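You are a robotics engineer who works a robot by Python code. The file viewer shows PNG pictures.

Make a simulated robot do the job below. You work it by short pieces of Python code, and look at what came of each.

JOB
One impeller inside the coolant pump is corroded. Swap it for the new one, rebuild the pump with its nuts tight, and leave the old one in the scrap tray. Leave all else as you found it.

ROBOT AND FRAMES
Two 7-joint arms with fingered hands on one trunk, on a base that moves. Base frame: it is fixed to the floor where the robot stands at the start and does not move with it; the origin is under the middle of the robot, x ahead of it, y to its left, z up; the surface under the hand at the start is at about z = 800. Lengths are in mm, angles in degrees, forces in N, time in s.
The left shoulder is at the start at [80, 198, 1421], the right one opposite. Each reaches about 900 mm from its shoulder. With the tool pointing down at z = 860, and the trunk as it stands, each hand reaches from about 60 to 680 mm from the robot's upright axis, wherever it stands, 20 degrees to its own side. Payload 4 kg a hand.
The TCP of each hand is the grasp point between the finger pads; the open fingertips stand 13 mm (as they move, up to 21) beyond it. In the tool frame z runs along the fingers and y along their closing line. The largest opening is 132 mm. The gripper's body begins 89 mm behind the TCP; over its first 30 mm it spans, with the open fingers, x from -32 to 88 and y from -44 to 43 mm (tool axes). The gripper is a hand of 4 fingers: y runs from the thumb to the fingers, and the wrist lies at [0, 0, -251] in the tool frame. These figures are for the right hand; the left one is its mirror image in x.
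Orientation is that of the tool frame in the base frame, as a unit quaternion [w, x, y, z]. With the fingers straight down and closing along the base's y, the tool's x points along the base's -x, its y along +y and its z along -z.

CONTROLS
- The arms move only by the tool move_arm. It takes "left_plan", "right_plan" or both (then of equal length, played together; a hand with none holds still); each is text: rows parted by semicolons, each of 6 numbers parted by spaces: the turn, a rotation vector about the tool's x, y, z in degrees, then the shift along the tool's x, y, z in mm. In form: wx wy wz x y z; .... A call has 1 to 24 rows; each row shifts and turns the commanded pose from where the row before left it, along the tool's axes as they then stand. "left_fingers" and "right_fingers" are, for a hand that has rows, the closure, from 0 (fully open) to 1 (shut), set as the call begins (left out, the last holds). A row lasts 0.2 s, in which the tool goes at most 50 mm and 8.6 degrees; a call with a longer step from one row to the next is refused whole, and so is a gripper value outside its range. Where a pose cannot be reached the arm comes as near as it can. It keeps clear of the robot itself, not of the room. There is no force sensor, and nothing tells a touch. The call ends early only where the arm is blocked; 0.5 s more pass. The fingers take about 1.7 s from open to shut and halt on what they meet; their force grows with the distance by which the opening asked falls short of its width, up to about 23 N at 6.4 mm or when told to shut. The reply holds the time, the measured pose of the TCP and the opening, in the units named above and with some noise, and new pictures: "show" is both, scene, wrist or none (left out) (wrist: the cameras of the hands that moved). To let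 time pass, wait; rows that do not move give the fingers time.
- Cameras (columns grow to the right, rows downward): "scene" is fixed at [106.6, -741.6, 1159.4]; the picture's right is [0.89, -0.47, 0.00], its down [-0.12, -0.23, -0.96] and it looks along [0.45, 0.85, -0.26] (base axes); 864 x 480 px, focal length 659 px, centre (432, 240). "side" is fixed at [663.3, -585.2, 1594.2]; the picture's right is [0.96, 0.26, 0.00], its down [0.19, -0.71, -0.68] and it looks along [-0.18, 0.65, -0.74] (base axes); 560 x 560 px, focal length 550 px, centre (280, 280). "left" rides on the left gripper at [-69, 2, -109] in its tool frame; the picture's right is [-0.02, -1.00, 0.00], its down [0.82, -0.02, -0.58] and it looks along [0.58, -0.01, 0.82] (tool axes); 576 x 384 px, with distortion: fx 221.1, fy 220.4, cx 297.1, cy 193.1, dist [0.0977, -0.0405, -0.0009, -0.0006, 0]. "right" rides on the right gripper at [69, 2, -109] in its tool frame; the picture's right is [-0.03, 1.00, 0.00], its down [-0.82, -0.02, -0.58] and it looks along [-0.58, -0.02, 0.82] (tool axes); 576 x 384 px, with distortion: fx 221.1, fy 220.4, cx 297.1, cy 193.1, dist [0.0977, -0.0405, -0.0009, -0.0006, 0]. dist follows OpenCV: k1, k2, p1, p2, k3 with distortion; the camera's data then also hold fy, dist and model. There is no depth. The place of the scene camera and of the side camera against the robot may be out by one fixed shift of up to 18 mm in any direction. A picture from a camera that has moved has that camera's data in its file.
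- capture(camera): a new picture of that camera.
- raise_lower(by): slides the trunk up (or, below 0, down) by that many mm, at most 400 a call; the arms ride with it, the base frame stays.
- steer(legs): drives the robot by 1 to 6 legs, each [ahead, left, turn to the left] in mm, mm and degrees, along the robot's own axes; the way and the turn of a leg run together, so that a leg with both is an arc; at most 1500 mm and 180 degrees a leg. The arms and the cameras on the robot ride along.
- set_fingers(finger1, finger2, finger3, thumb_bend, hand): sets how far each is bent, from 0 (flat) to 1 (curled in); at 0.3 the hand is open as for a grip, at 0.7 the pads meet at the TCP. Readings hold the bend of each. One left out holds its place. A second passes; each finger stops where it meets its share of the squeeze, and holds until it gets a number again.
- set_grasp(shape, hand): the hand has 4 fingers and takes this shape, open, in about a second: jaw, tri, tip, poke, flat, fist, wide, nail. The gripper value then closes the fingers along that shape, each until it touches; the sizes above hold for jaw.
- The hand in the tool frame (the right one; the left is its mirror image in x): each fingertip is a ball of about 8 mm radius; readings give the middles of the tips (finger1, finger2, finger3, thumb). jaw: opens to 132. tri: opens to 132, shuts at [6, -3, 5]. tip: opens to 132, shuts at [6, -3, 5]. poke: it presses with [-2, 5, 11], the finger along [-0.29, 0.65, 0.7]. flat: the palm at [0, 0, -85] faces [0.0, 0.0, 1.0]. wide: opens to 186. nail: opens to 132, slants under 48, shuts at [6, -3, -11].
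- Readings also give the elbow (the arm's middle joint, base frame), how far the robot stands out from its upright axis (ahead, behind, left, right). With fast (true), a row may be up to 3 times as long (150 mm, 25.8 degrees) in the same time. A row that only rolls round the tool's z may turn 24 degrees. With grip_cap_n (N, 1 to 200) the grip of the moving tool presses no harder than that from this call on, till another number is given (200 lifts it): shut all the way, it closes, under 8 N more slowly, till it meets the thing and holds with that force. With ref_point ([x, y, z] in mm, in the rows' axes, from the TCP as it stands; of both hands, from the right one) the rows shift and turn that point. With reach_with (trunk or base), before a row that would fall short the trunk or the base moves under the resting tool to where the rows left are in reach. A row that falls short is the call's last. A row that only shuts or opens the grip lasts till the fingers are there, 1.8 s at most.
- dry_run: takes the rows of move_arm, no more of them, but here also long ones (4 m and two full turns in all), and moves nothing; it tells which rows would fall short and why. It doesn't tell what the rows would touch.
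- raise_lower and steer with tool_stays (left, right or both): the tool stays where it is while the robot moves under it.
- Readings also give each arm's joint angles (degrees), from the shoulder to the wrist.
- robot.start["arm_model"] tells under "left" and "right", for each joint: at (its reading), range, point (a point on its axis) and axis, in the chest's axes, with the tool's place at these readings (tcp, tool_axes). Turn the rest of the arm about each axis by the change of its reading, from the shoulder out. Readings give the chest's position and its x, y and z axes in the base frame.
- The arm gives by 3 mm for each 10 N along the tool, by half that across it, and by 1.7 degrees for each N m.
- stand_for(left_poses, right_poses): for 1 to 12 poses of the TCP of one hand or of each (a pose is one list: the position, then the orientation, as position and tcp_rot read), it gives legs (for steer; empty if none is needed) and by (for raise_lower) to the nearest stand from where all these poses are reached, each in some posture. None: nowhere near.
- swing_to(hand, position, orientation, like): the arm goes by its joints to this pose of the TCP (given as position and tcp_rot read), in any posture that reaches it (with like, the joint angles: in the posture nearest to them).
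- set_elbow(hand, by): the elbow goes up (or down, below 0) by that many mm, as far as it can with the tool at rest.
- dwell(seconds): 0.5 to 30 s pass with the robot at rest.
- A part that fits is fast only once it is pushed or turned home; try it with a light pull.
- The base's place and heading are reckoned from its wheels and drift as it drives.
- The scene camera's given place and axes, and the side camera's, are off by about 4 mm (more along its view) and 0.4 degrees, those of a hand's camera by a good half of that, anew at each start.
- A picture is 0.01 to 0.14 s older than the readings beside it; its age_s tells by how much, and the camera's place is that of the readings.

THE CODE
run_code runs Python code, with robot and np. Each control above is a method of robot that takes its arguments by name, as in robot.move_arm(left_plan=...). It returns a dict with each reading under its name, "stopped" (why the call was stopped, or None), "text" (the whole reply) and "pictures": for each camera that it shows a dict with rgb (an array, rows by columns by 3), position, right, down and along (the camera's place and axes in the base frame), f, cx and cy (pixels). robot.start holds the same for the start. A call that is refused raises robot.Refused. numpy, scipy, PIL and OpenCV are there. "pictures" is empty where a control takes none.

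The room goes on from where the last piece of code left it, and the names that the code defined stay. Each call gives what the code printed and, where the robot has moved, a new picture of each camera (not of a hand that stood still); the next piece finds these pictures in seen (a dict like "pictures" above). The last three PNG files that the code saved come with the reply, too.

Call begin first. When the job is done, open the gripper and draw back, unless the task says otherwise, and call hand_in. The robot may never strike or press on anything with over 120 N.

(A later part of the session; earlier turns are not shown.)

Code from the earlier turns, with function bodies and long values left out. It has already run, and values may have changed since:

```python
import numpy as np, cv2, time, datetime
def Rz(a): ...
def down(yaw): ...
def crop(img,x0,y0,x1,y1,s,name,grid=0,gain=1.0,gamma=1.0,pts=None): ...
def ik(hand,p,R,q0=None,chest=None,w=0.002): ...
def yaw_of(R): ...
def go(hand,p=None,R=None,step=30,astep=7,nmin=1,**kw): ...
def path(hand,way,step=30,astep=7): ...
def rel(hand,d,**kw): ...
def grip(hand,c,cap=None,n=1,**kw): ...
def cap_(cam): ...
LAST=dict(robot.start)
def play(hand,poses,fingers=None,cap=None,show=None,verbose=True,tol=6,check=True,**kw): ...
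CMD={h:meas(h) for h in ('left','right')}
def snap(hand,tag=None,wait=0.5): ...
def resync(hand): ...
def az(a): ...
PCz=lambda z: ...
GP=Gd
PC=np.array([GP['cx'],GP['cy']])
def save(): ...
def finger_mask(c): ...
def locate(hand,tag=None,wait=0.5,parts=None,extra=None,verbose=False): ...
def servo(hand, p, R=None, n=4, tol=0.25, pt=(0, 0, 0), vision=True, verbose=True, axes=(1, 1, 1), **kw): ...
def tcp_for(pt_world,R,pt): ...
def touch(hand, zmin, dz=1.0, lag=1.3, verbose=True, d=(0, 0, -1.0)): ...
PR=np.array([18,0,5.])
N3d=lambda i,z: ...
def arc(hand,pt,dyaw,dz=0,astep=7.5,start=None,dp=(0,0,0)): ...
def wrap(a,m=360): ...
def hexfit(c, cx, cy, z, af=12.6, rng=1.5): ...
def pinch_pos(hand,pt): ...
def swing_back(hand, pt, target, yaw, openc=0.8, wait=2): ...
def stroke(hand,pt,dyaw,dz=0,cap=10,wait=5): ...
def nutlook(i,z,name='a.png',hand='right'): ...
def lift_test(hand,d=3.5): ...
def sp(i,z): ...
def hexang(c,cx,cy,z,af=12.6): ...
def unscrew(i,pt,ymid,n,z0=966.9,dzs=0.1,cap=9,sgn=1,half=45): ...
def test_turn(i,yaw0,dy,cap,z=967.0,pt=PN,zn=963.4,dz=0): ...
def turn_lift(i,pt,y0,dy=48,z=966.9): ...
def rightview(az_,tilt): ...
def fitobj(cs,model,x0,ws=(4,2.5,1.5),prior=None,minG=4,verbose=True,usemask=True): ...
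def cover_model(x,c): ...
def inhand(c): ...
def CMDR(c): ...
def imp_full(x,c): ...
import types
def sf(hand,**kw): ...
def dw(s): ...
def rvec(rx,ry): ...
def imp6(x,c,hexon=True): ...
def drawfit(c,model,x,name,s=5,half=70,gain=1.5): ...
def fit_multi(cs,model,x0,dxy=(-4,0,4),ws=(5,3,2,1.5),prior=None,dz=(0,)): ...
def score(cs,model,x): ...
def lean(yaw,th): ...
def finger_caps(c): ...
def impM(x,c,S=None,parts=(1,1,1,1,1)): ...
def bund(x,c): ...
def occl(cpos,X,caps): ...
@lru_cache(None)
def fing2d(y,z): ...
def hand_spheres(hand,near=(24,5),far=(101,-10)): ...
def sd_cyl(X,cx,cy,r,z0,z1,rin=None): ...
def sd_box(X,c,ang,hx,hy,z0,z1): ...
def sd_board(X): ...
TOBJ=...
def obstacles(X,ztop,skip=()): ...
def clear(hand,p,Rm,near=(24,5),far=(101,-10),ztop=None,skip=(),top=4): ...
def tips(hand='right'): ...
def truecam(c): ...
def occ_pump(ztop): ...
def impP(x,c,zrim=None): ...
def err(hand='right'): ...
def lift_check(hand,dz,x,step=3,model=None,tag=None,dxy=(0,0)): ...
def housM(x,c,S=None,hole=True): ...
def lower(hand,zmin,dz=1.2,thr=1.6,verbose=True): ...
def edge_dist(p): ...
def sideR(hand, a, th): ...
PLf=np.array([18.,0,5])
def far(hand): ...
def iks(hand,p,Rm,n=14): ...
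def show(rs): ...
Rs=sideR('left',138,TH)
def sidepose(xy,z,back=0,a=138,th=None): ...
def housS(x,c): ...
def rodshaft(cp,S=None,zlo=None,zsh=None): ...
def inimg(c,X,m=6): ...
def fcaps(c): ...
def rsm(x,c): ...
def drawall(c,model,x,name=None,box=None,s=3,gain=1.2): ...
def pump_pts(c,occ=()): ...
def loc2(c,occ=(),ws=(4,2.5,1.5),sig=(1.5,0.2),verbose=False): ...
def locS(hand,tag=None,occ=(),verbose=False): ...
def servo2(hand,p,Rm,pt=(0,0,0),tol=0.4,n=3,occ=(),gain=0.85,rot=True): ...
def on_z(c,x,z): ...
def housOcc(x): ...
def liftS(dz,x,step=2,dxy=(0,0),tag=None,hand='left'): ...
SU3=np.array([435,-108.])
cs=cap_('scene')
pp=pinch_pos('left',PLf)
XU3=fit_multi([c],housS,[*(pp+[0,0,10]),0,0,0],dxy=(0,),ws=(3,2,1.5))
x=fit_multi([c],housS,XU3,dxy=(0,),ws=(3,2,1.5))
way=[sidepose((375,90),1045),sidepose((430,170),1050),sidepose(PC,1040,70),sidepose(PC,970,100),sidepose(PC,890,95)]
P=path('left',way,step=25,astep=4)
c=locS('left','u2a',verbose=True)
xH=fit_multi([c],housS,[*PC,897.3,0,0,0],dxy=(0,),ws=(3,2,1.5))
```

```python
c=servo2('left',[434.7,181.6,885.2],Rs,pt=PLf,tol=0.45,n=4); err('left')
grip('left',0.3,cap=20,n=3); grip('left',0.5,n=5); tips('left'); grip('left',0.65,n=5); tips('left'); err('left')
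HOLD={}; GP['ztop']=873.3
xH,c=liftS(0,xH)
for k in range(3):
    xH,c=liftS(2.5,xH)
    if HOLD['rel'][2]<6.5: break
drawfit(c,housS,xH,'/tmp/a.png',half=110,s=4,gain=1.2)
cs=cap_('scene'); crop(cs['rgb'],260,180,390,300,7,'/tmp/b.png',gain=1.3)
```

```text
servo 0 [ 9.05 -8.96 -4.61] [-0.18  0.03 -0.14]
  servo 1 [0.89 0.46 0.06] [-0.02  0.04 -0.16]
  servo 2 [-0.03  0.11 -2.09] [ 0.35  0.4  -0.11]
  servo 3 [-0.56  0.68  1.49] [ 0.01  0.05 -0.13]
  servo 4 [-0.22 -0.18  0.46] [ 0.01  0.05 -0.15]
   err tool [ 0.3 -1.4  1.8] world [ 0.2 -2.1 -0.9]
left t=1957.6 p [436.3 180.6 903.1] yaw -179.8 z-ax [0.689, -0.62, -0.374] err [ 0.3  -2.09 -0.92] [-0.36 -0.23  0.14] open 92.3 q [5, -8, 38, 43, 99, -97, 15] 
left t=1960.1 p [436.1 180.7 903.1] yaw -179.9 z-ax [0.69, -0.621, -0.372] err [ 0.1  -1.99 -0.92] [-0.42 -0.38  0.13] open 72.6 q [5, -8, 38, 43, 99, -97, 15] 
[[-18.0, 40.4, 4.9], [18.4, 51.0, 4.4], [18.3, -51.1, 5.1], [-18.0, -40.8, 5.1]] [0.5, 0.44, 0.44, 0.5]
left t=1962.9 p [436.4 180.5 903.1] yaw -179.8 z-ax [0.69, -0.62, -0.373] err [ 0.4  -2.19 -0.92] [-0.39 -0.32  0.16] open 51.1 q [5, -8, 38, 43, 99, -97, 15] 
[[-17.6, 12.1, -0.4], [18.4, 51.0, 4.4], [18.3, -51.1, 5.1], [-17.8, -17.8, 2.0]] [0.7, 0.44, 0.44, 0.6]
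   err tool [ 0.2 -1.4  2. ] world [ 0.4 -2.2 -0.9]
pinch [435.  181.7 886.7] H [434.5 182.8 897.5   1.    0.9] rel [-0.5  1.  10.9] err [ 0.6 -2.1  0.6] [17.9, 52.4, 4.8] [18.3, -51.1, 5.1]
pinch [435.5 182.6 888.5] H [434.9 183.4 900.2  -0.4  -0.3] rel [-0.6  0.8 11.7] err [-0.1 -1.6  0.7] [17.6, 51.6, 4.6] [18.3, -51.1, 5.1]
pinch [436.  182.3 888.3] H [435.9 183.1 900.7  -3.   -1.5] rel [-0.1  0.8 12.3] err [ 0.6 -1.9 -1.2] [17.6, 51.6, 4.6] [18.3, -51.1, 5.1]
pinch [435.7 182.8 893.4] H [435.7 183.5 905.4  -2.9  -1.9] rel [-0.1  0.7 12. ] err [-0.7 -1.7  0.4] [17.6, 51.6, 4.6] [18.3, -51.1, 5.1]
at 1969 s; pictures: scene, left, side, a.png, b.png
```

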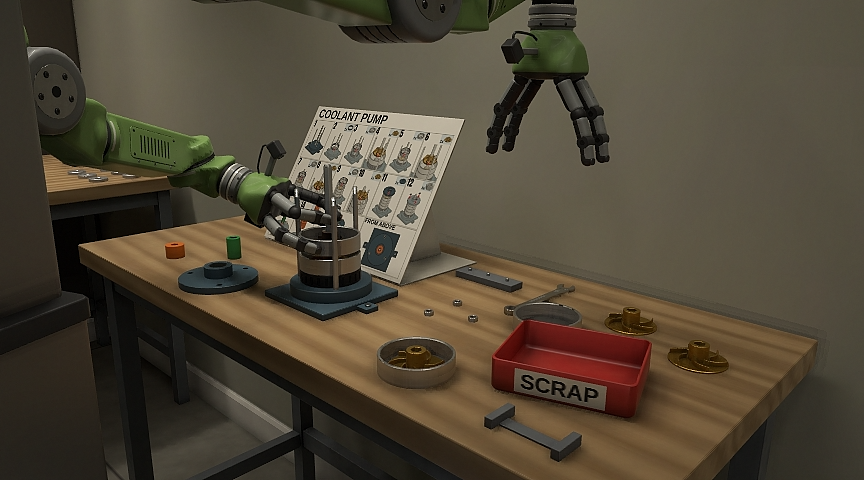

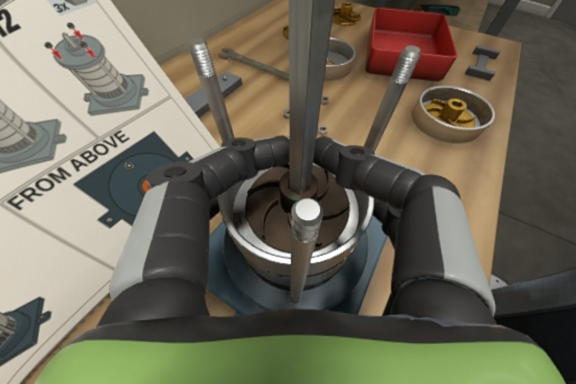

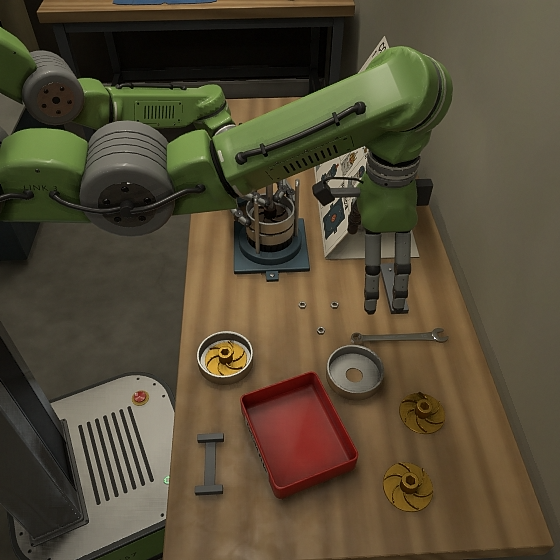

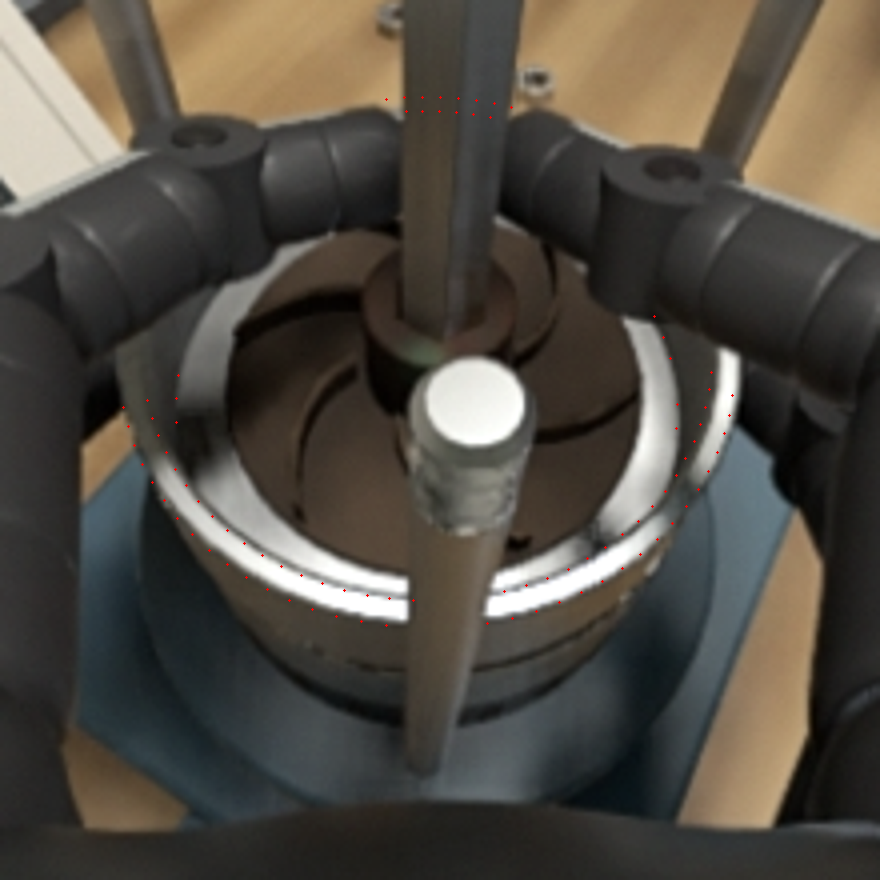

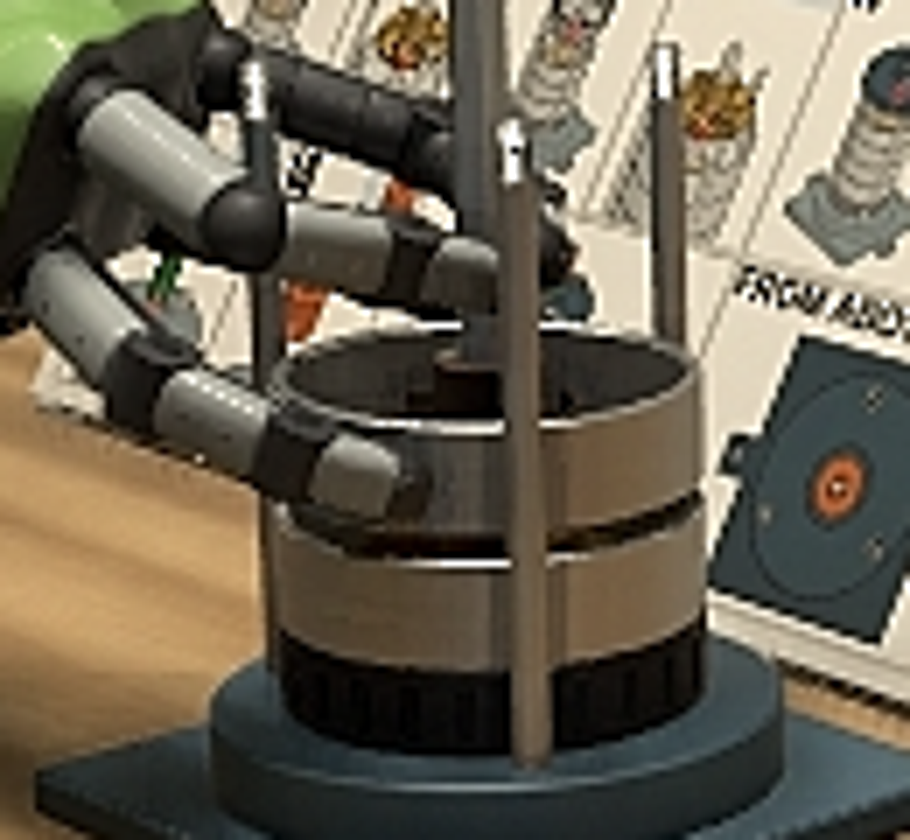

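```python
sf('left',finger1=0.55,thumb_bend=0.55); dw(1.5); tips('left'); err('left')
xH[4:6]=0
xH,c=liftS(0,xH)
dw(4)
xH,c=liftS(0,xH,dxy=(-0.4,-1.0))
for k in range(2): xH,c=liftS(4,xH)
drawfit(c,housS,xH,'/tmp/a.png',half=110,s=4,gain=1.2)
cs=cap_('scene'); crop(cs['rgb'],260,180,390,300,7,'/tmp/b.png',gain=1.3)
```

```text
[[-18.2, 26.3, -1.1], [17.7, 52.5, 4.9], [18.5, -52.2, 5.4], [-18.2, -22.6, -0.5]] [0.6, 0.43, 0.44, 0.55]
   err tool [-1.  -2.   0.2] world [-0.9 -1.9  0.9]
pinch [434.5 182.2 894.2] H [434.8 183.1 905.1  -0.5   1.1] rel [ 0.2  0.9 10.9] err [-0.9 -1.9  0.9] [17.7, 52.5, 4.9] [18.5, -52.2, 5.4]
pinch [434.  181.1 893.3] H [434.3 181.9 903.8  -0.7   1.1] rel [ 0.3  0.8 10.5] err [-0.6 -1.9  0.2] [17.7, 52.5, 4.9] [18.5, -52.2, 5.4]
pinch [433.8 181.3 898.3] H [434.  182.2 909.4  -0.1   1.5] rel [ 0.3  0.9 11.1] err [-0.1 -1.7  0.9] [17.7, 52.5, 4.9] [18.5, -52.2, 5.4]
pinch [433.1 181.1 900.5] H [433.5 181.9 911.   -0.6   1.2] rel [ 0.4  0.8 10.5] err [-1.1 -1.3  0.9] [17.7, 52.5, 4.9] [18.5, -52.2, 5.4]
at 1980 s; pictures: scene, left, side, a.png, b.png
```

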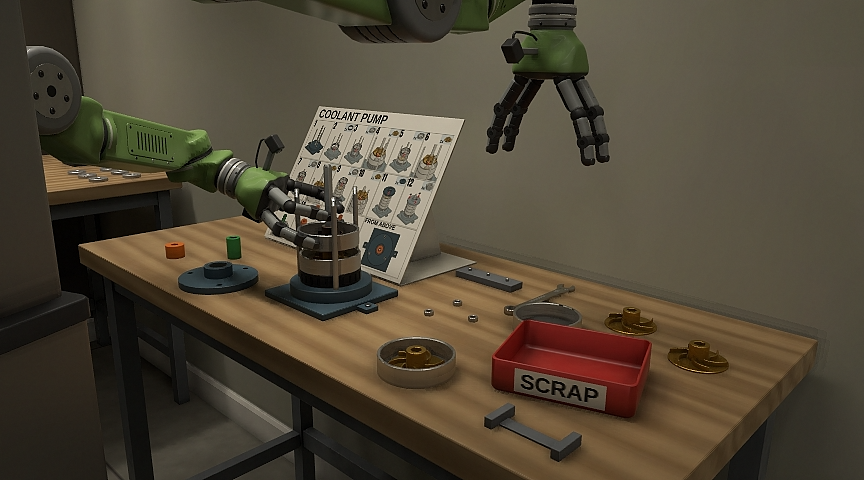

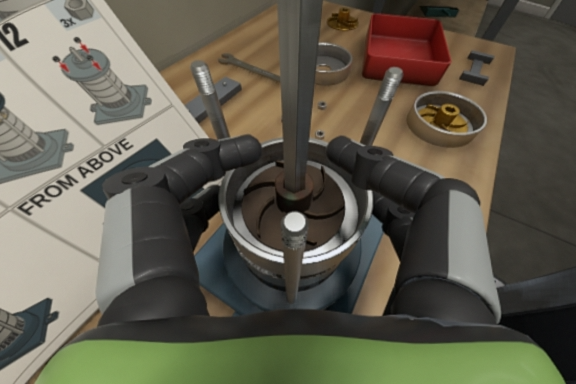

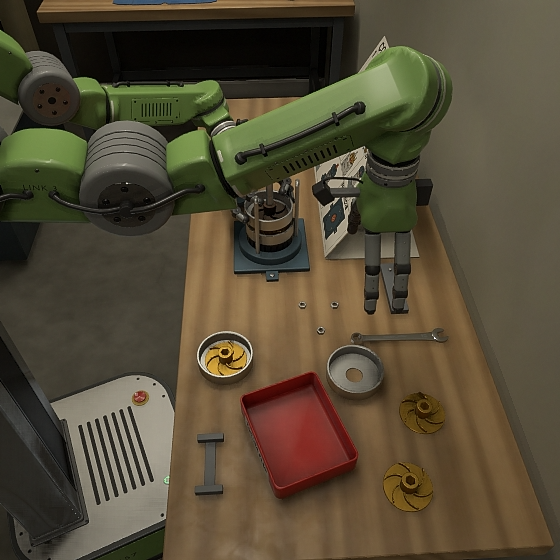

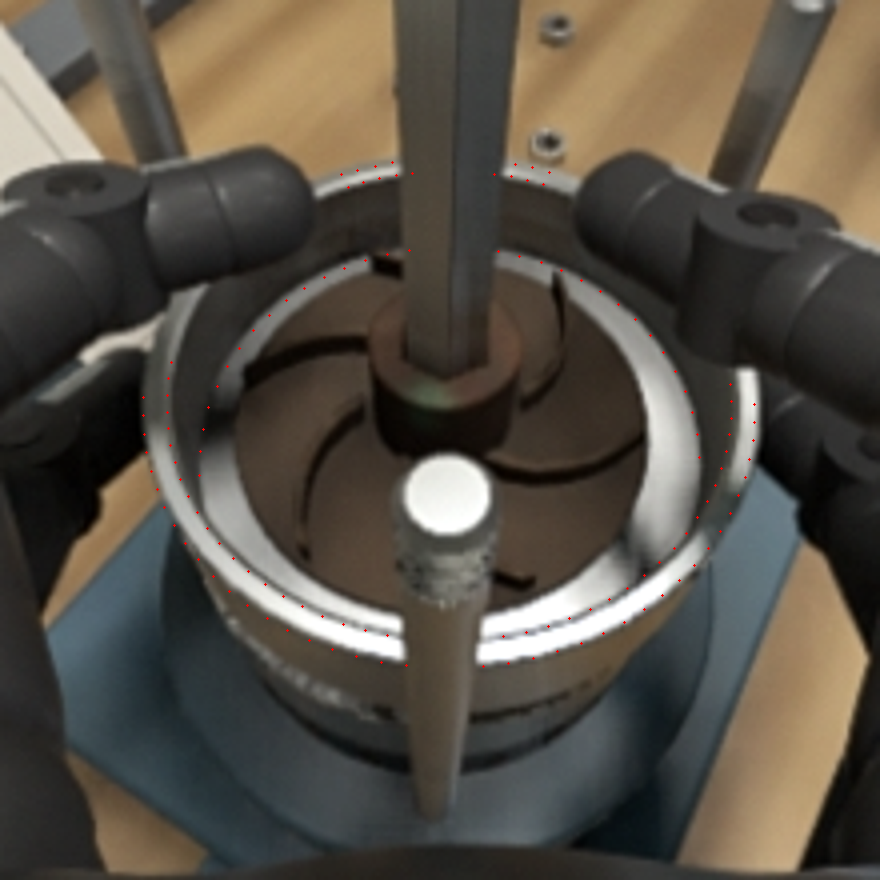

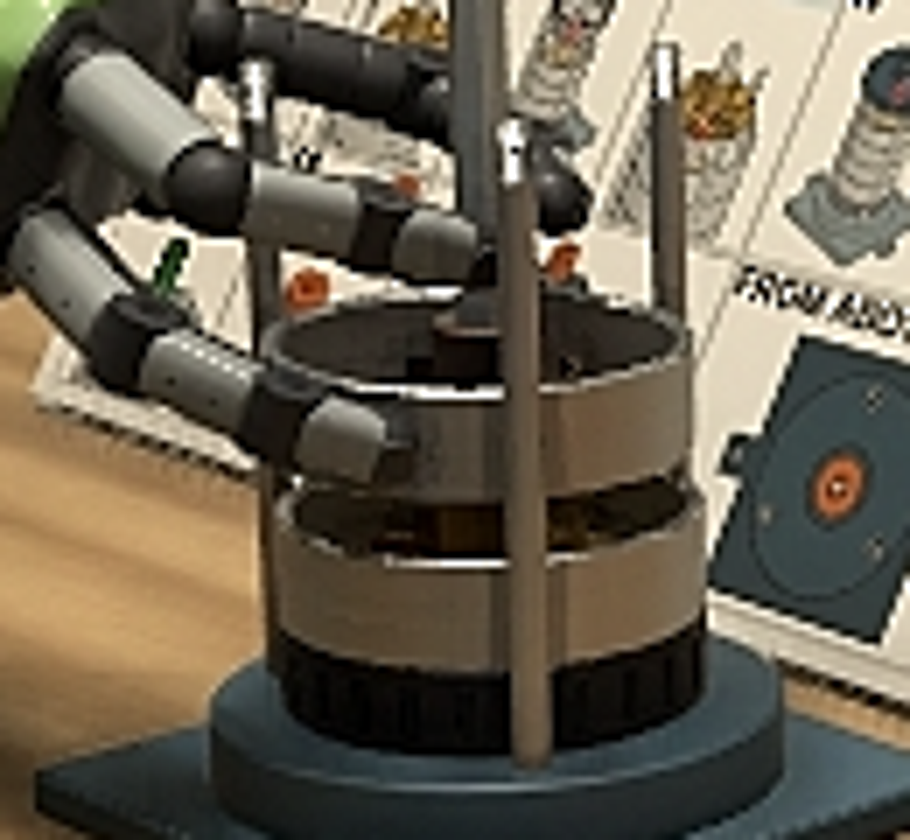

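```python
d=np.array([1.2,-0.4]); r0=HOLD['rel'][2]
for k in range(7):
    xH,c=liftS(8 if k<2 else 14,xH,step=4,dxy=d)
    pp=c['true'][0]+c['true'][1]@PLf; d=np.clip((np.array([434.9,180.5])-pp[:2])*0.5,-0.7,0.7)
    if HOLD['rel'][2]<r0-2.2: print('slip?'); break
drawfit(c,housS,xH,'/tmp/a.png',half=110,s=4,gain=1.2)
cs=cap_('scene'); crop(cs['rgb'],260,120,390,290,6,'/tmp/b.png',gain=1.3)
```

```text
pinch [435.4 180.5 908.4] H [435.6 181.5 919.   -1.2   0.3] rel [ 0.2  0.9 10.6] err [-0.2 -2.9 -0.3] [17.7, 52.5, 4.9] [18.5, -52.2, 5.4]
pinch [435.2 180.2 916.4] H [435.5 181.1 926.6  -0.8   1.1] rel [ 0.3  0.9 10.2] err [-1.1 -1.8  0.7] [17.7, 52.5, 4.9] [18.5, -52.2, 5.4]
pinch [435.  181.4 929.9] H [435.4 182.2 940.1  -0.8   1.1] rel [ 0.4  0.8 10.2] err [-1.  -0.8 -0.8] [17.7, 52.5, 4.9] [18.5, -52.2, 5.4]
pinch [434.8 181.1 944.3] H [435.2 181.9 954.3   0.    1.8] rel [ 0.4  0.8 10. ] err [-1.2 -2.2 -0.5] [17.7, 52.5, 4.9] [18.5, -52.2, 5.4]
pinch [434.1 180.9 958.2] H [434.5 181.7 968.2  -0.4   1.2] rel [ 0.4  0.8 10. ] err [-2.2 -1.7 -1. ] [17.7, 52.5, 4.9] [18.5, -52.2, 5.4]
pinch [434.8 180.3 972.6] H [435.1 181.2 982.4  -0.4   1.4] rel [0.3 0.9 9.8] err [-1.4 -0.8  0.8] [17.7, 52.5, 4.9] [18.5, -52.2, 5.4]
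pinch [434.7 180.3 986.1] H [435.1 181.1 995.7  -0.1   1.6] rel [0.4 0.8 9.7] err [-1.5 -1.2  0.2] [17.7, 52.5, 4.9] [18.5, -52.2, 5.4]
at 1992 s; pictures: scene, left, side, a.png, b.png
```

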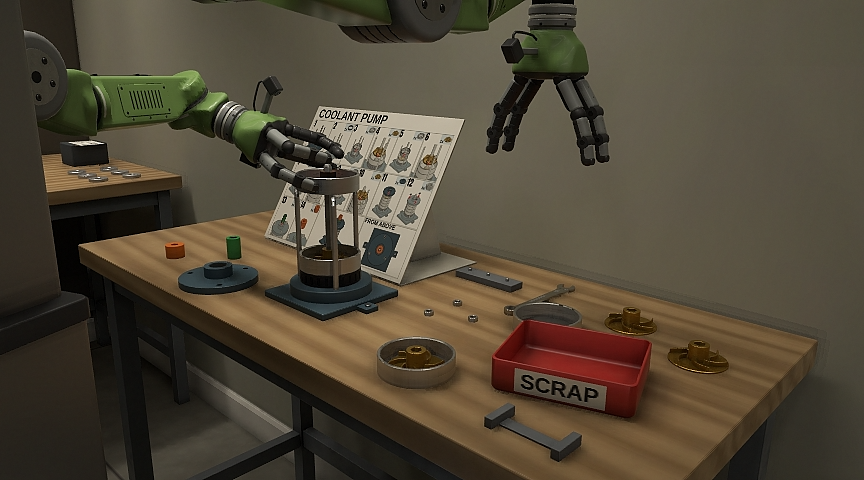

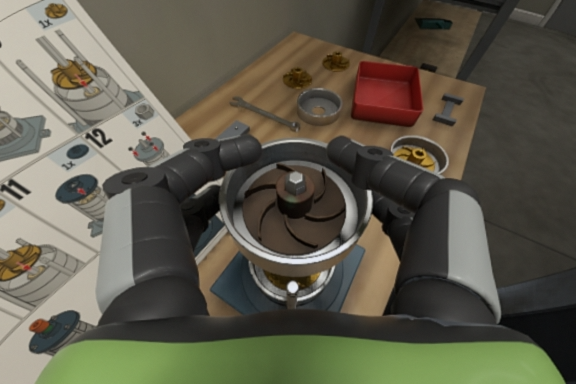

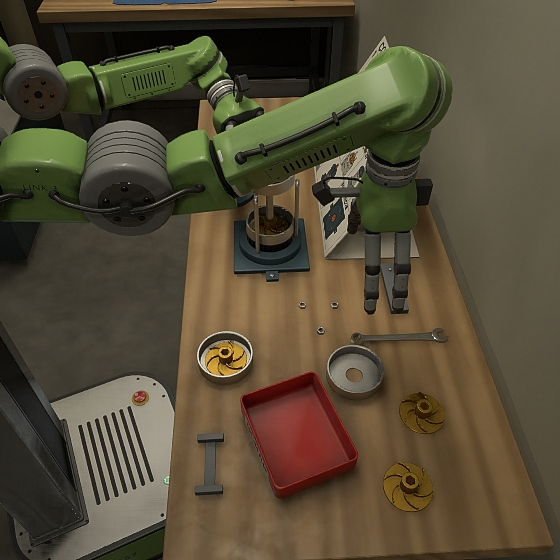

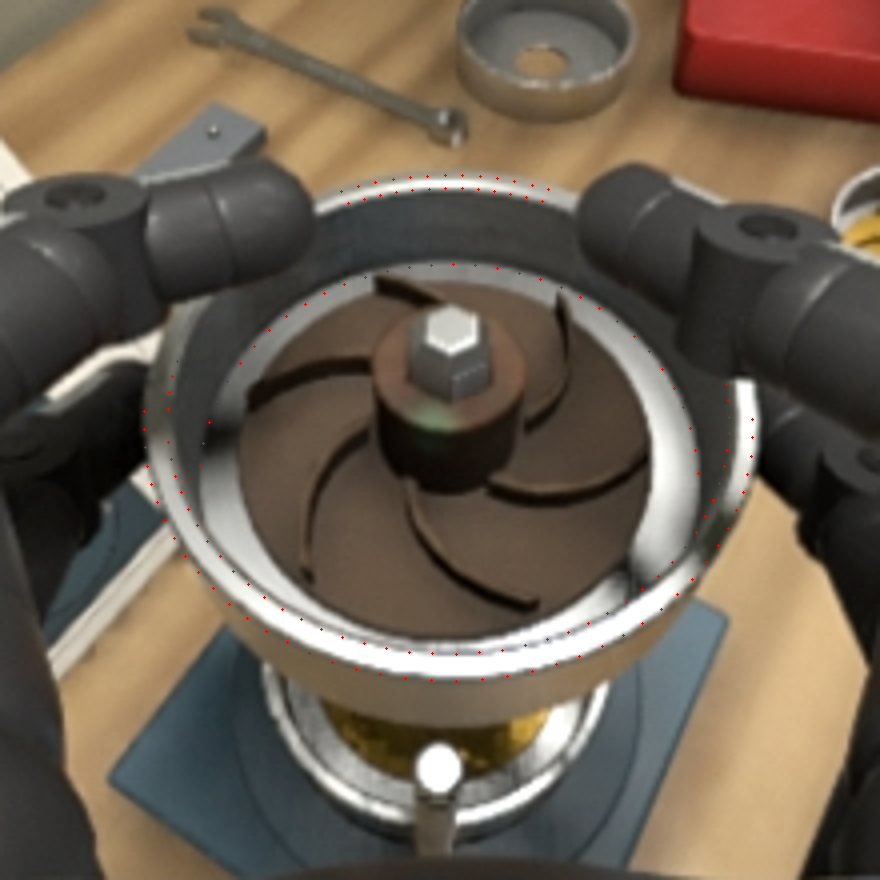

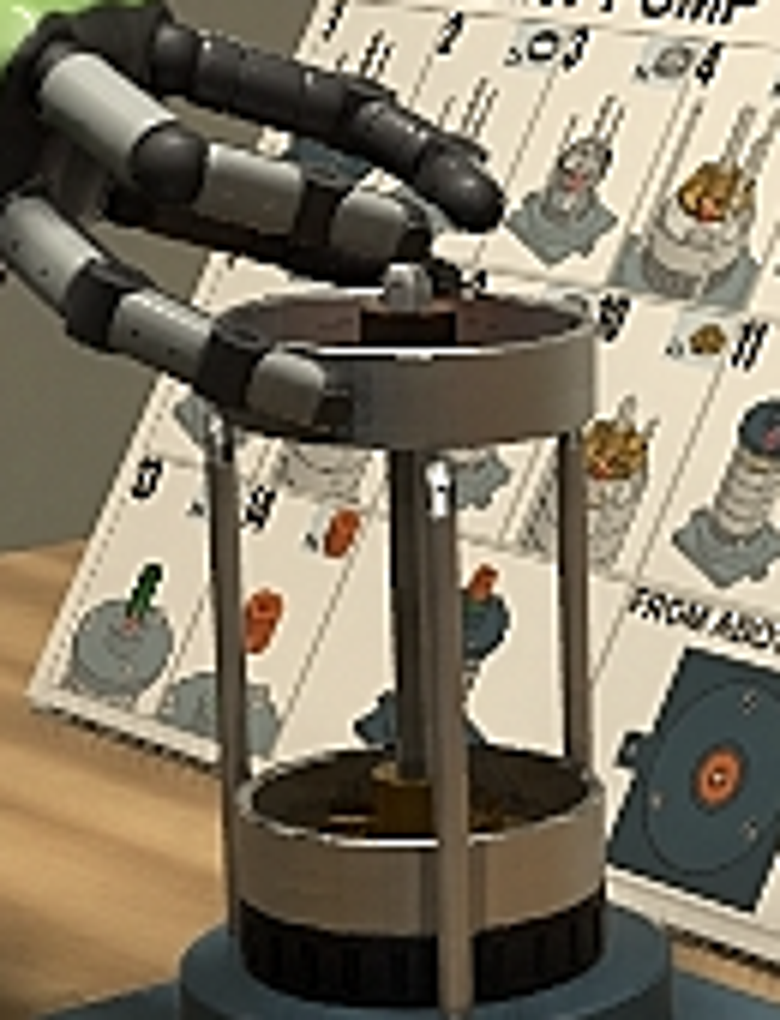

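```python
res_=[]
for x_ in range(440,505,8):
  for y_ in range(-30,35,8):
    D=obstacles(np.array([[x_,y_,806.]]),873.3,('table',)); b=min(v[0] for v in D.values())-46.6
    cl=clear('left',*sidepose((x_,y_),814),near=(60,5),far=(60,5),skip=('table',),top=1)[0]
    res_.append((round(float(min(cl[0],b)),1),x_,y_,cl,round(float(b),1)))
res_.sort(reverse=True); print(*res_[:5],sep='\n')
SU2=np.array(res_[0][1:3],float)
for k in range(2): xH,c=liftS(20,xH,step=4,tag=f'u2_up{k}')
OCC=[]
xH,c=liftS(16,xH,step=4,tag='u2_free')
way=[sidepose((445,90),1045),sidepose(SU2+[0,-25],1040),sidepose(SU2+[0,-20],930),sidepose(SU2,850)]
P=path('left',way,step=14,astep=4)
print(min([clear('left',p,Rm,near=(26,0),far=(52,5),top=1)[0] for p,Rm in P]))
play('left',P,tol=10)
c=snap('left','u2_t'); pp=pinch_pos('left',PLf)
xH=fitobj([c],housS,[*(pp+HOLD['rel']),0,0,0],ws=(3,2,1.5)); print(xH[:3]-pp)
drawfit(c,housS,xH,'/tmp/a.png',half=110,s=3,gain=1.2)
cs=cap_('side'); crop(cs['rgb'],230,150,320,280,7,'/tmp/b.png',gain=1.5)
```

```text
(11.8, 464, 2, (11.8, 'plate', 'far1'), 21.6)
(10.6, 456, 2, (10.6, 'plate', 'far1'), 19.8)
(9.9, 440, -6, (11.9, 'plate', 'far1'), 9.9)
(9.6, 448, 2, (9.6, 'plate', 'far1'), 18.6)
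(9.6, 448, -6, (9.6, 'u3', 'far2'), 10.6)
pinch [ 434.7  180.6 1006.9] H [ 435.   181.5 1016.3   -0.9    0.7] rel [0.3 0.9 9.4] err [-0.2 -0.3  1.7] [17.7, 52.5, 4.9] [18.5, -52.2, 5.4]
pinch [ 434.9  180.4 1025.3] H [ 435.3  181.3 1034.7   -0.2    1.4] rel [0.4 0.8 9.4] err [-0.6 -2.3  0.8] [17.7, 52.5, 4.9] [18.5, -52.2, 5.4]
pinch [ 435.3  179.8 1041.4] H [ 435.7  180.6 1050.7   -0.2    1.5] rel [0.4 0.8 9.4] err [-0.3 -2.7  0.4] [17.7, 52.5, 4.9] [18.5, -52.2, 5.4]
(20.8, 'rod2', 'palm')
left t=2003.9 p [465.6  -1.3 869.8] yaw -179.8 z-ax [0.69, -0.62, -0.373] err [ 0.03 -1.89  1.24] [-0.15 -0.04  0.08] open 35.7 q [-24, -17, 34, 53, 94, -62, 7] 
fit [464.52   0.8  859.98   0.     0.57   1.99] n [94] cost/pt 1.38
[0.3  0.73 8.75]
at 2004 s; pictures: scene, left, side, a.png, b.png
```

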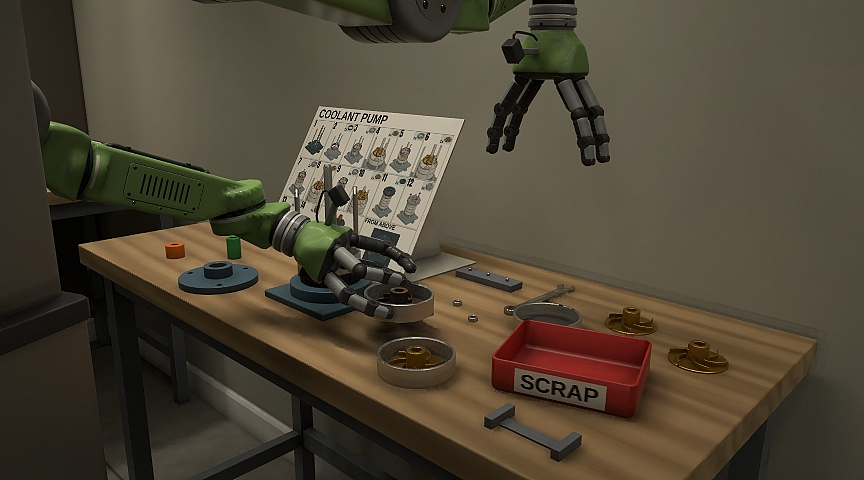

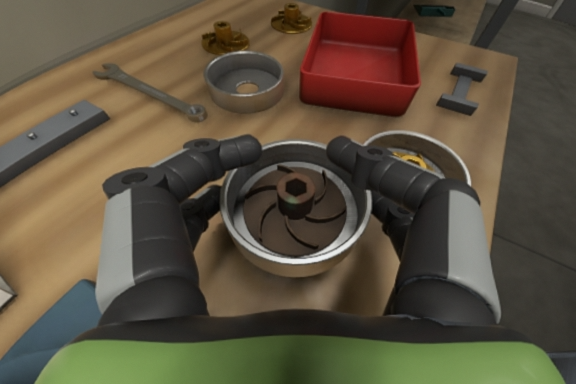

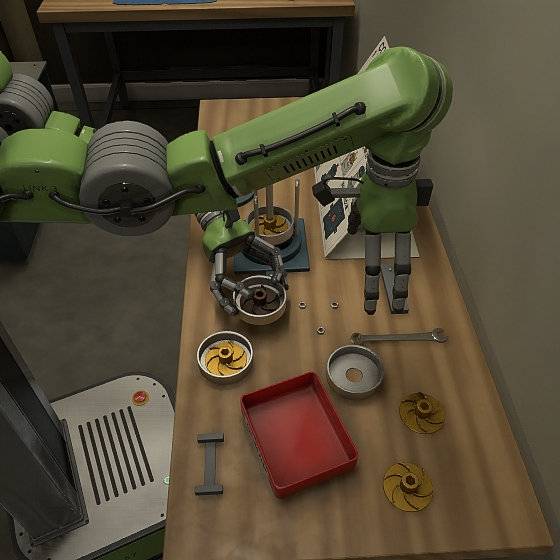

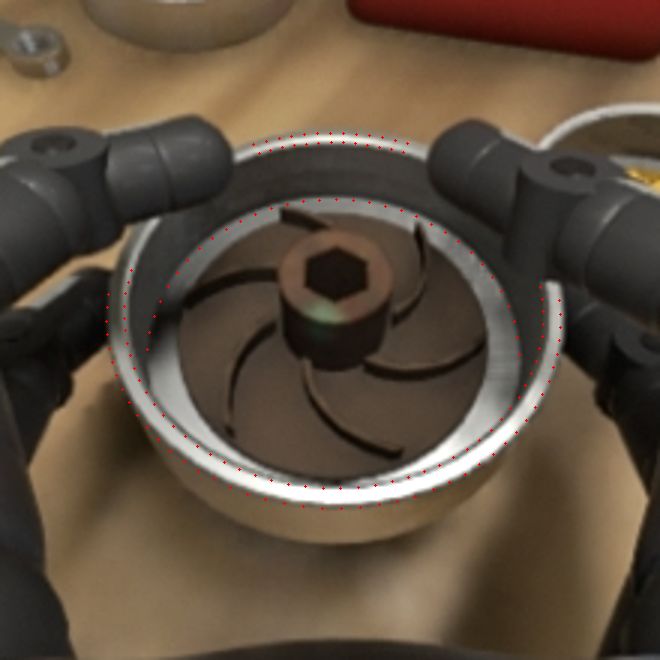

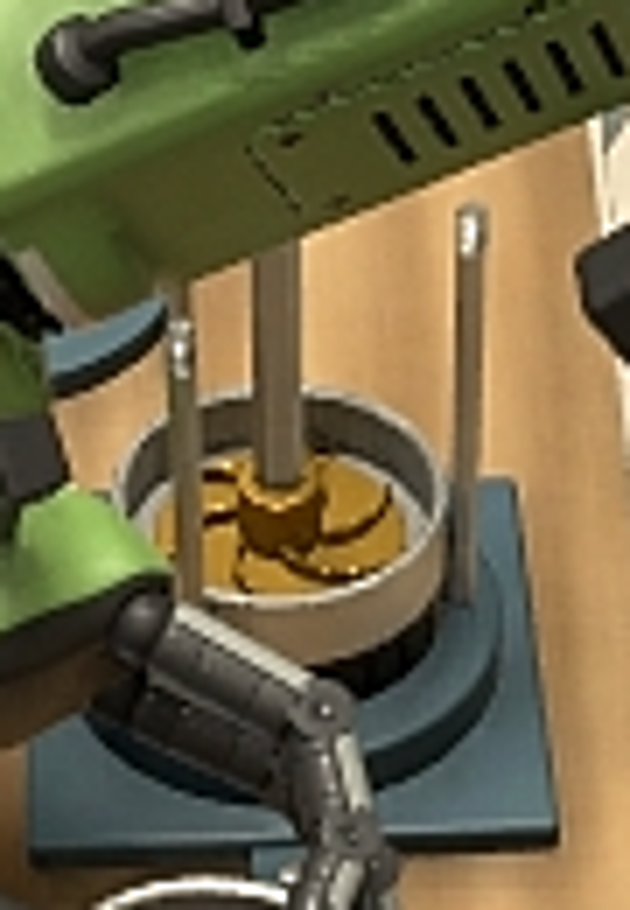

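```python
go('left',*sidepose(SU2+[0,1],823),step=8)
lower('left',826,dz=1.2,thr=1.5)
print(pinch_pos('left',PLf))
sf('left',finger2=0.385,finger3=0.385); dw(0.5); tips('left')
grip('left',0.2,n=6); tips('left')
c=snap('left','u2_table0'); pp=pinch_pos('left',PLf); XU2=fit_multi([c],housS,[*(pp+[0,0,10]),0,0,0],dxy=(0,),ws=(3,2,1.5)); print(pp)
go('left',*sidepose(SU2+[0,-3],860),step=8)
c=snap('left','u2_table'); x=fit_multi([c],housS,XU2,dxy=(0,),ws=(3,2,1.5)); drawfit(c,housS,x,'/tmp/a.png',half=100,s=3,gain=1.2)
way=[sidepose(SU2+[0,-20],930),sidepose(SU2+[0,-25],1045),sidepose((445,90),1050),sidepose(PC,1050),sidepose(PC,1030,150)]
P=path('left',way,step=25,astep=4)
print(min([clear('left',p,Rm,near=(61,5),far=(61,5),top=1)[0] for p,Rm in P]))
play('left',P,tol=10)
c=locS('left','i1_view'); crop(c['rgb'],220,60,380,230,5,'/tmp/b.png',gain=1.3)
```

```text
left t=2005.6 p [466.5  -0.2 842.5] yaw -179.6 z-ax [0.691, -0.62, -0.372] err [ 0.93 -1.79  0.94] [-0.21 -0.01  0.17] open 35.7 q [-24, -12, 28, 48, 98, -61, 0] 
(839.3 -1.1) (838.6 -0.6) (838.8 0.8) (837.5 0.7) (836.7 1.1) touch
[464.91   1.15 818.14]
[[-18.8, 32.9, 5.1], [19.0, 61.1, 5.4], [18.4, -61.7, 4.8], [-17.8, -32.6, 4.4]] [0.55, 0.38, 0.38, 0.55]
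left t=2012.0 p [467.3  -0.6 836.7] yaw -179.7 z-ax [0.692, -0.618, -0.373] err [ 1.73 -2.19  1.14] [-0.12 -0.05  0.23] open 106.6 q [-24, -10, 27, 47, 99, -61, -1] 
[[-18.1, 61.2, 5.2], [19.0, 61.1, 5.4], [18.4, -61.7, 4.8], [-18.1, -61.5, 5.5]] [0.38, 0.38, 0.38, 0.38]
best 4267.3 [465.96   0.94 825.26   0.    -0.14   0.32]
[465.74   0.76 818.13]
left t=2014.2 p [465.9  -4.5 879. ] yaw -179.6 z-ax [0.691, -0.62, -0.372] err [ 0.33 -2.09  0.44] [-0.21 -0.01  0.17] open 106.6 q [-25, -19, 35, 55, 93, -62, 9] 
best 4280.0 [465.55   1.53 824.43  -0.    -0.12   0.29]
(27.3, 'rod2', 'palm')
left t=2020.0 p [ 324.6  279.1 1048.4] yaw -179.8 z-ax [0.69, -0.62, -0.373] err [-0.75 -0.97 -0.16] [-0.15 -0.04  0.08] open 106.6 q [27, -20, 64, 49, 122, -139, 49]
at 2020 s; pictures: scene, left, side, a.png, b.png
```

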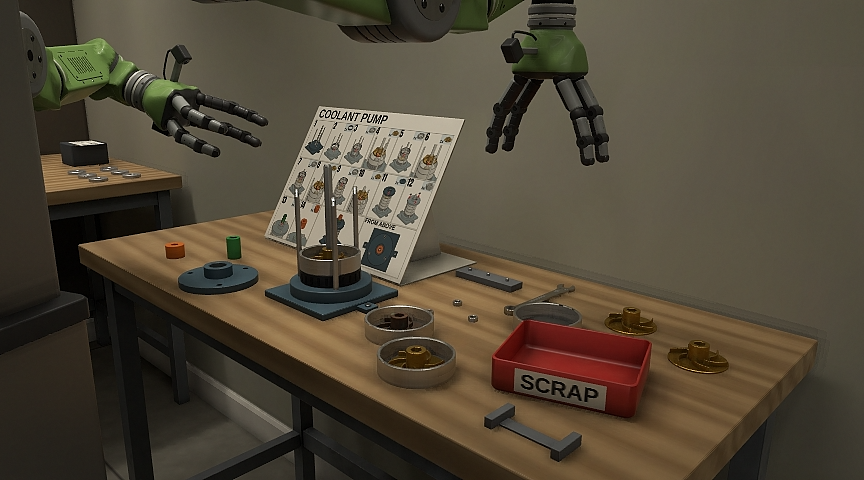

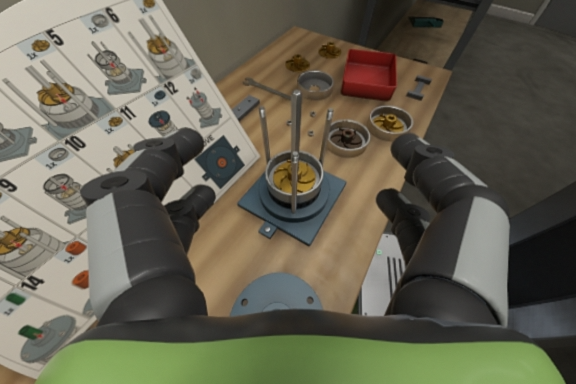

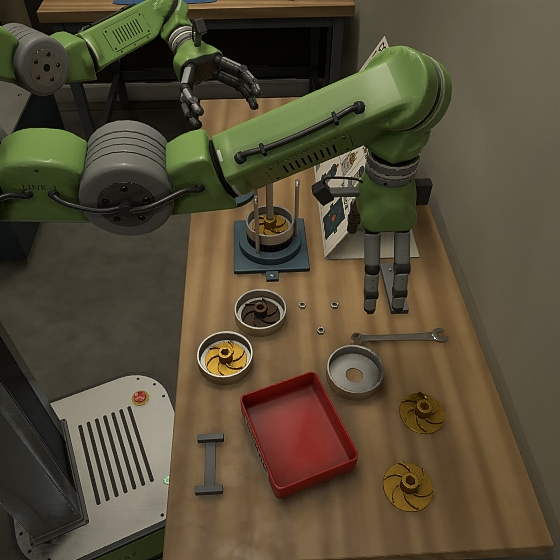

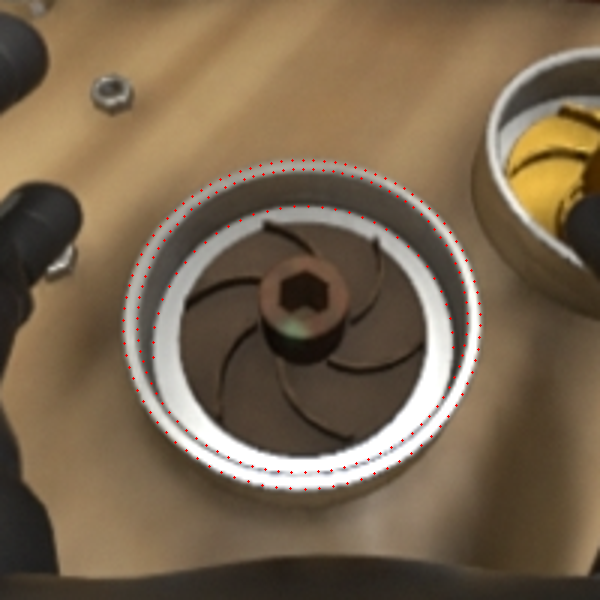

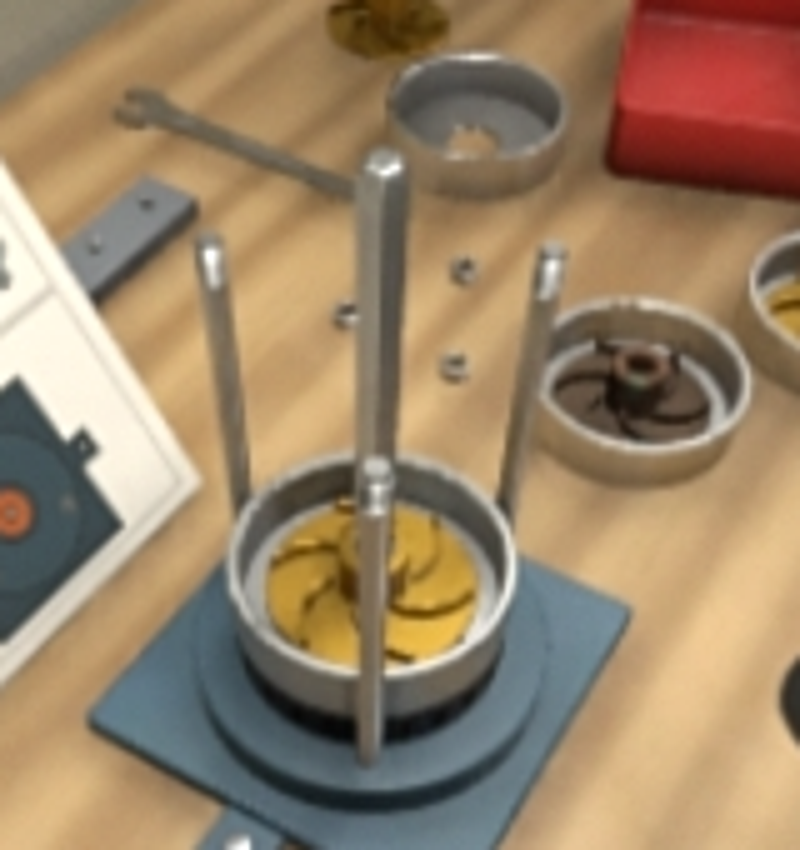

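```python
U2=np.array([465.7,1.2])
def ring_clear(hand,p,Rm,xy,near,far):
    S,lab=hand_spheres(hand,near,far); X=S[:,:3]@Rm.T+p; d=sd_cyl(X,*xy,46.6,800,824.2,rin=43.2)-S[:,3]; return round(float(d.min()),1),str(lab[d.argmin()])
for yaw in (78,138,198):
    Rm=lean(yaw,25); p=tcp_for([*U2,821.5],Rm,PR)
    q=ik('right',p,Rm,np.array(LAST['right_joint angles']))
    print(yaw,clear('right',p,Rm,near=(24,5),far=(24,5),top=2),[ring_clear('right',p,Rm,U2,(24,5),(y,5)) for y in(24,5)],np.round(q[0]),round(q[1],1))
    p=tcp_for([585,-203,822],Rm,PR); q=ik('right',p,Rm,q[0]); print('   tray',np.round(q[0]),round(q[1],1))
Rm=lean(138,25)
way=[(np.array([620,-40,1000.]),down(70)),(tcp_for([500,-20,930],lean(138,20),PR),lean(138,20)),(tcp_for([*U2,880],Rm,PR),Rm)]
play('right',path('right',way,step=25,astep=7),tol=12,fingers=0.7,cap=14)
c=snap('right','old_a')
def impQ(x,c):
    X,T,v=impM(x,c,parts=(1,1,1,1,1)); cp=c['position']; t=(824.2-X[:,2])/(cp[2]-X[:,2]); q=X+(cp-X)*t[:,None]
    return X,T,v&((X[:,2]>824.2)|(np.hypot(q[:,0]-U2[0],q[:,1]-U2[1])<41))
xo=fit_multi([c],impQ,[*U2,828,18,0,0],dxy=(-2,2),ws=(4,3,2,1.5))
xq=fit_multi([c],housS,[*U2,824.2,0,0,0],dxy=(-2,2),ws=(3,2,1.5))
drawfit(c,impQ,xo,'/tmp/a.png',half=80,s=5,gain=1.8)
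```

```text
78 [(2.1, 'u3', 'far1'), (4.0, 'table', 'far2')] [(-9.9, 'far2'), (-8.3, 'far2')] [ 11.   4. -12. 116. 117. 164. 172.] 87.6
   tray [ 56.  -3. -12. 110. 163. 113. 172.] 25.6
138 [(4.0, 'table', 'far2'), (10.1, 'u3', 'far1')] [(-9.9, 'far2'), (-8.3, 'far2')] [  7.  -6. -12. 112. 160. 107. 172.] 1.8
   tray [ 49.   7. -12.  99. 153. 122. 125.] 0.0
198 [(4.0, 'table', 'far2'), (18.8, 'n0', 'far1')] [(-9.9, 'far2'), (-8.3, 'far2')] [  6. -21.  52.  54. 156. 113. 111.] 0.0
   tray [ 40.  -8.  51.  38. 147. 116.  74.] 0.0
right hand would fall short: row 19, 20, 21, 22, 23, 24 (row 19: joint 5, 7 at its end (1 is at the shoulder); short by 5.0 mm and 7.0 degrees; another posture of the arm reaches the last pose; with reach_with the robot looks for a place from which the rows are in reach)
right fingertips at the last pose, as now bent (base frame): [[678.0, -92.0, 1013.0], [656.0, -108.0, 990.0], [572.0, 13.0, 984.0], [595.0, 30.0, 1006.0]]
Traceback (most recent call last):
  File "code142", line 12, in <module>
    play('right',path('right',way,step=25,astep=7),tol=12,fingers=0.7,cap=14)
    ~~~~^^^^^^^^^^^^^^^^^^^^^^^^^^^^^^^^^^^^^^^^^^^^^^^^^^^^^^^^^^^^^^^^^^^^^
Short: dry run
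at 2020 s; pictures: scene, side
```

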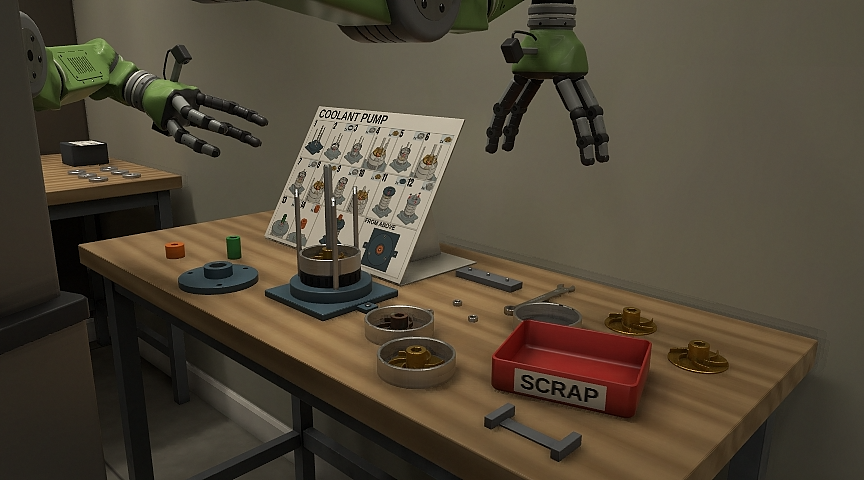

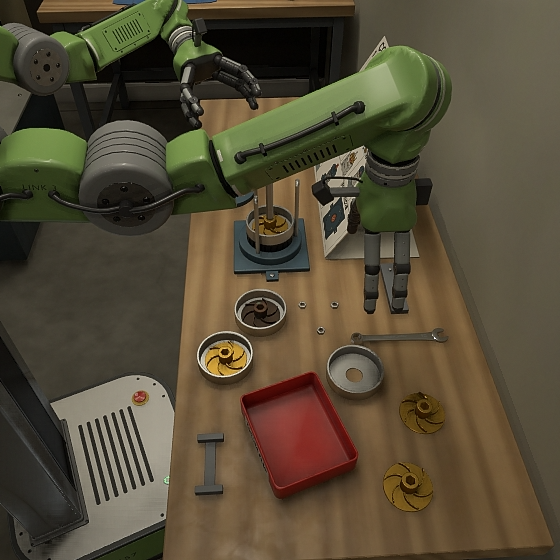

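```python
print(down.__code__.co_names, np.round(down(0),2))
import dis,collections
def gnames(code):
    s={i.argval for i in dis.get_instructions(code) if i.opname=='LOAD_GLOBAL'}
    for k in code.co_consts:
        if isinstance(k,types.CodeType): s|=gnames(k)
    return s
use=collections.defaultdict(list)
for k,v in list(globals().items()):
    if isinstance(v,types.FunctionType) and v.__globals__ is globals():
        for n in gnames(v.__code__):
            if n in globals() and not isinstance(globals()[n],(types.FunctionType,types.ModuleType,type)): use[n].append(k)
for n,u in use.items(): print(n,type(globals()[n]).__name__,u[:8])
```

```text
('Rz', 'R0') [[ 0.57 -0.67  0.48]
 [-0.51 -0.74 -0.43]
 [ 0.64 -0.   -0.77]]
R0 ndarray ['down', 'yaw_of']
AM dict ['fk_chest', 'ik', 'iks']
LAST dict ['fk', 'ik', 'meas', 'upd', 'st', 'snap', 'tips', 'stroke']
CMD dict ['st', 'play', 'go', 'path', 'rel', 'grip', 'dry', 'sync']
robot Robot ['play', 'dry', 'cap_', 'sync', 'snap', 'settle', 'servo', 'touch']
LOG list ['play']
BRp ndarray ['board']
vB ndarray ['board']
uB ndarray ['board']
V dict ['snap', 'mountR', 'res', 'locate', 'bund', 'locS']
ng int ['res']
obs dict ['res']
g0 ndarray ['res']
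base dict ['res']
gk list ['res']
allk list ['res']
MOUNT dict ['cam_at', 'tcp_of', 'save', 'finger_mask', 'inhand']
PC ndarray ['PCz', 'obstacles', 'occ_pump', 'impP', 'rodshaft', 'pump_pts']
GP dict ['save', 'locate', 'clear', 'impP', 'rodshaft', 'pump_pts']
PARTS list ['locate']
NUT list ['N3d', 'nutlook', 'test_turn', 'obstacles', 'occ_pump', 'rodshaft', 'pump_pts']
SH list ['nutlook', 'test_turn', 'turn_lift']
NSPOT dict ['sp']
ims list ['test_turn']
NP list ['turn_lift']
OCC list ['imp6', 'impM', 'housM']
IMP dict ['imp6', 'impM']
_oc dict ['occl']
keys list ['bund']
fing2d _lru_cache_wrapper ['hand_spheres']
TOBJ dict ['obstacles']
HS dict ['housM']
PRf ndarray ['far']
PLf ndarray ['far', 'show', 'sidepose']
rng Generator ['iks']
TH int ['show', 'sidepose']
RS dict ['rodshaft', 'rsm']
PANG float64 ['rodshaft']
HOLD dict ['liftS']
at 2020 s; pictures: none, as the robot has not moved
```

```python
R0=np.diag([-1.,1,-1])
def down(yaw): return Rz(yaw)@np.diag([-1.,1,-1])
print(np.round(down(18),2),np.round(CMD['right'][1],2),yaw_of(down(30)))
for yaw in (78,138,198):
    Rm=lean(yaw,25); p=tcp_for([*U2,821.5],Rm,PR)
    q=ik('right',p,Rm,np.array(LAST['right_joint angles']))
    print(yaw,clear('right',p,Rm,near=(24,5),far=(24,5),top=2),[ring_clear('right',p,Rm,U2,(24,5),(y,5)) for y in(24,5)],np.round(q[0]),round(q[1],1))
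    p=tcp_for([585,-203,822],Rm,PR); q=ik('right',p,Rm,q[0]); print('   tray',np.round(q[0]),round(q[1],1))
```

```text
[[-0.95 -0.31  0.  ]
 [-0.31  0.95  0.  ]
 [ 0.    0.   -1.  ]] [[-0.95 -0.31  0.  ]
 [-0.31  0.95  0.  ]
 [ 0.    0.   -1.  ]] 29.999999999999996
78 [(13.3, 'table', 'near2'), (36.2, 'n0', 'far2')] [(2.2, 'near2'), (2.2, 'near2')] [  0.  -9. -12. 117. 164.  93.  23.] 4.0
   tray [ 50.   4. -12. 104. 164. 117. -35.] 2.9
138 [(13.3, 'table', 'near2'), (19.7, 'u3', 'near1')] [(2.2, 'near2'), (2.2, 'near2')] [  9. -19.  36.  72. 164. 118. -56.] 0.0
   tray [ 44.  -6.  41.  50. 148. 131. -99.] 0.0
198 [(13.3, 'table', 'near2'), (20.7, 'u3', 'far2')] [(2.2, 'near2'), (2.2, 'near2')] [  -1.  -13.   67.   20.  148.  120. -109.] 0.0
   tray [  32.   -4.   66.    9.  136.  117. -139.] 0.0
at 2020 s; pictures: none, as the robot has not moved
```

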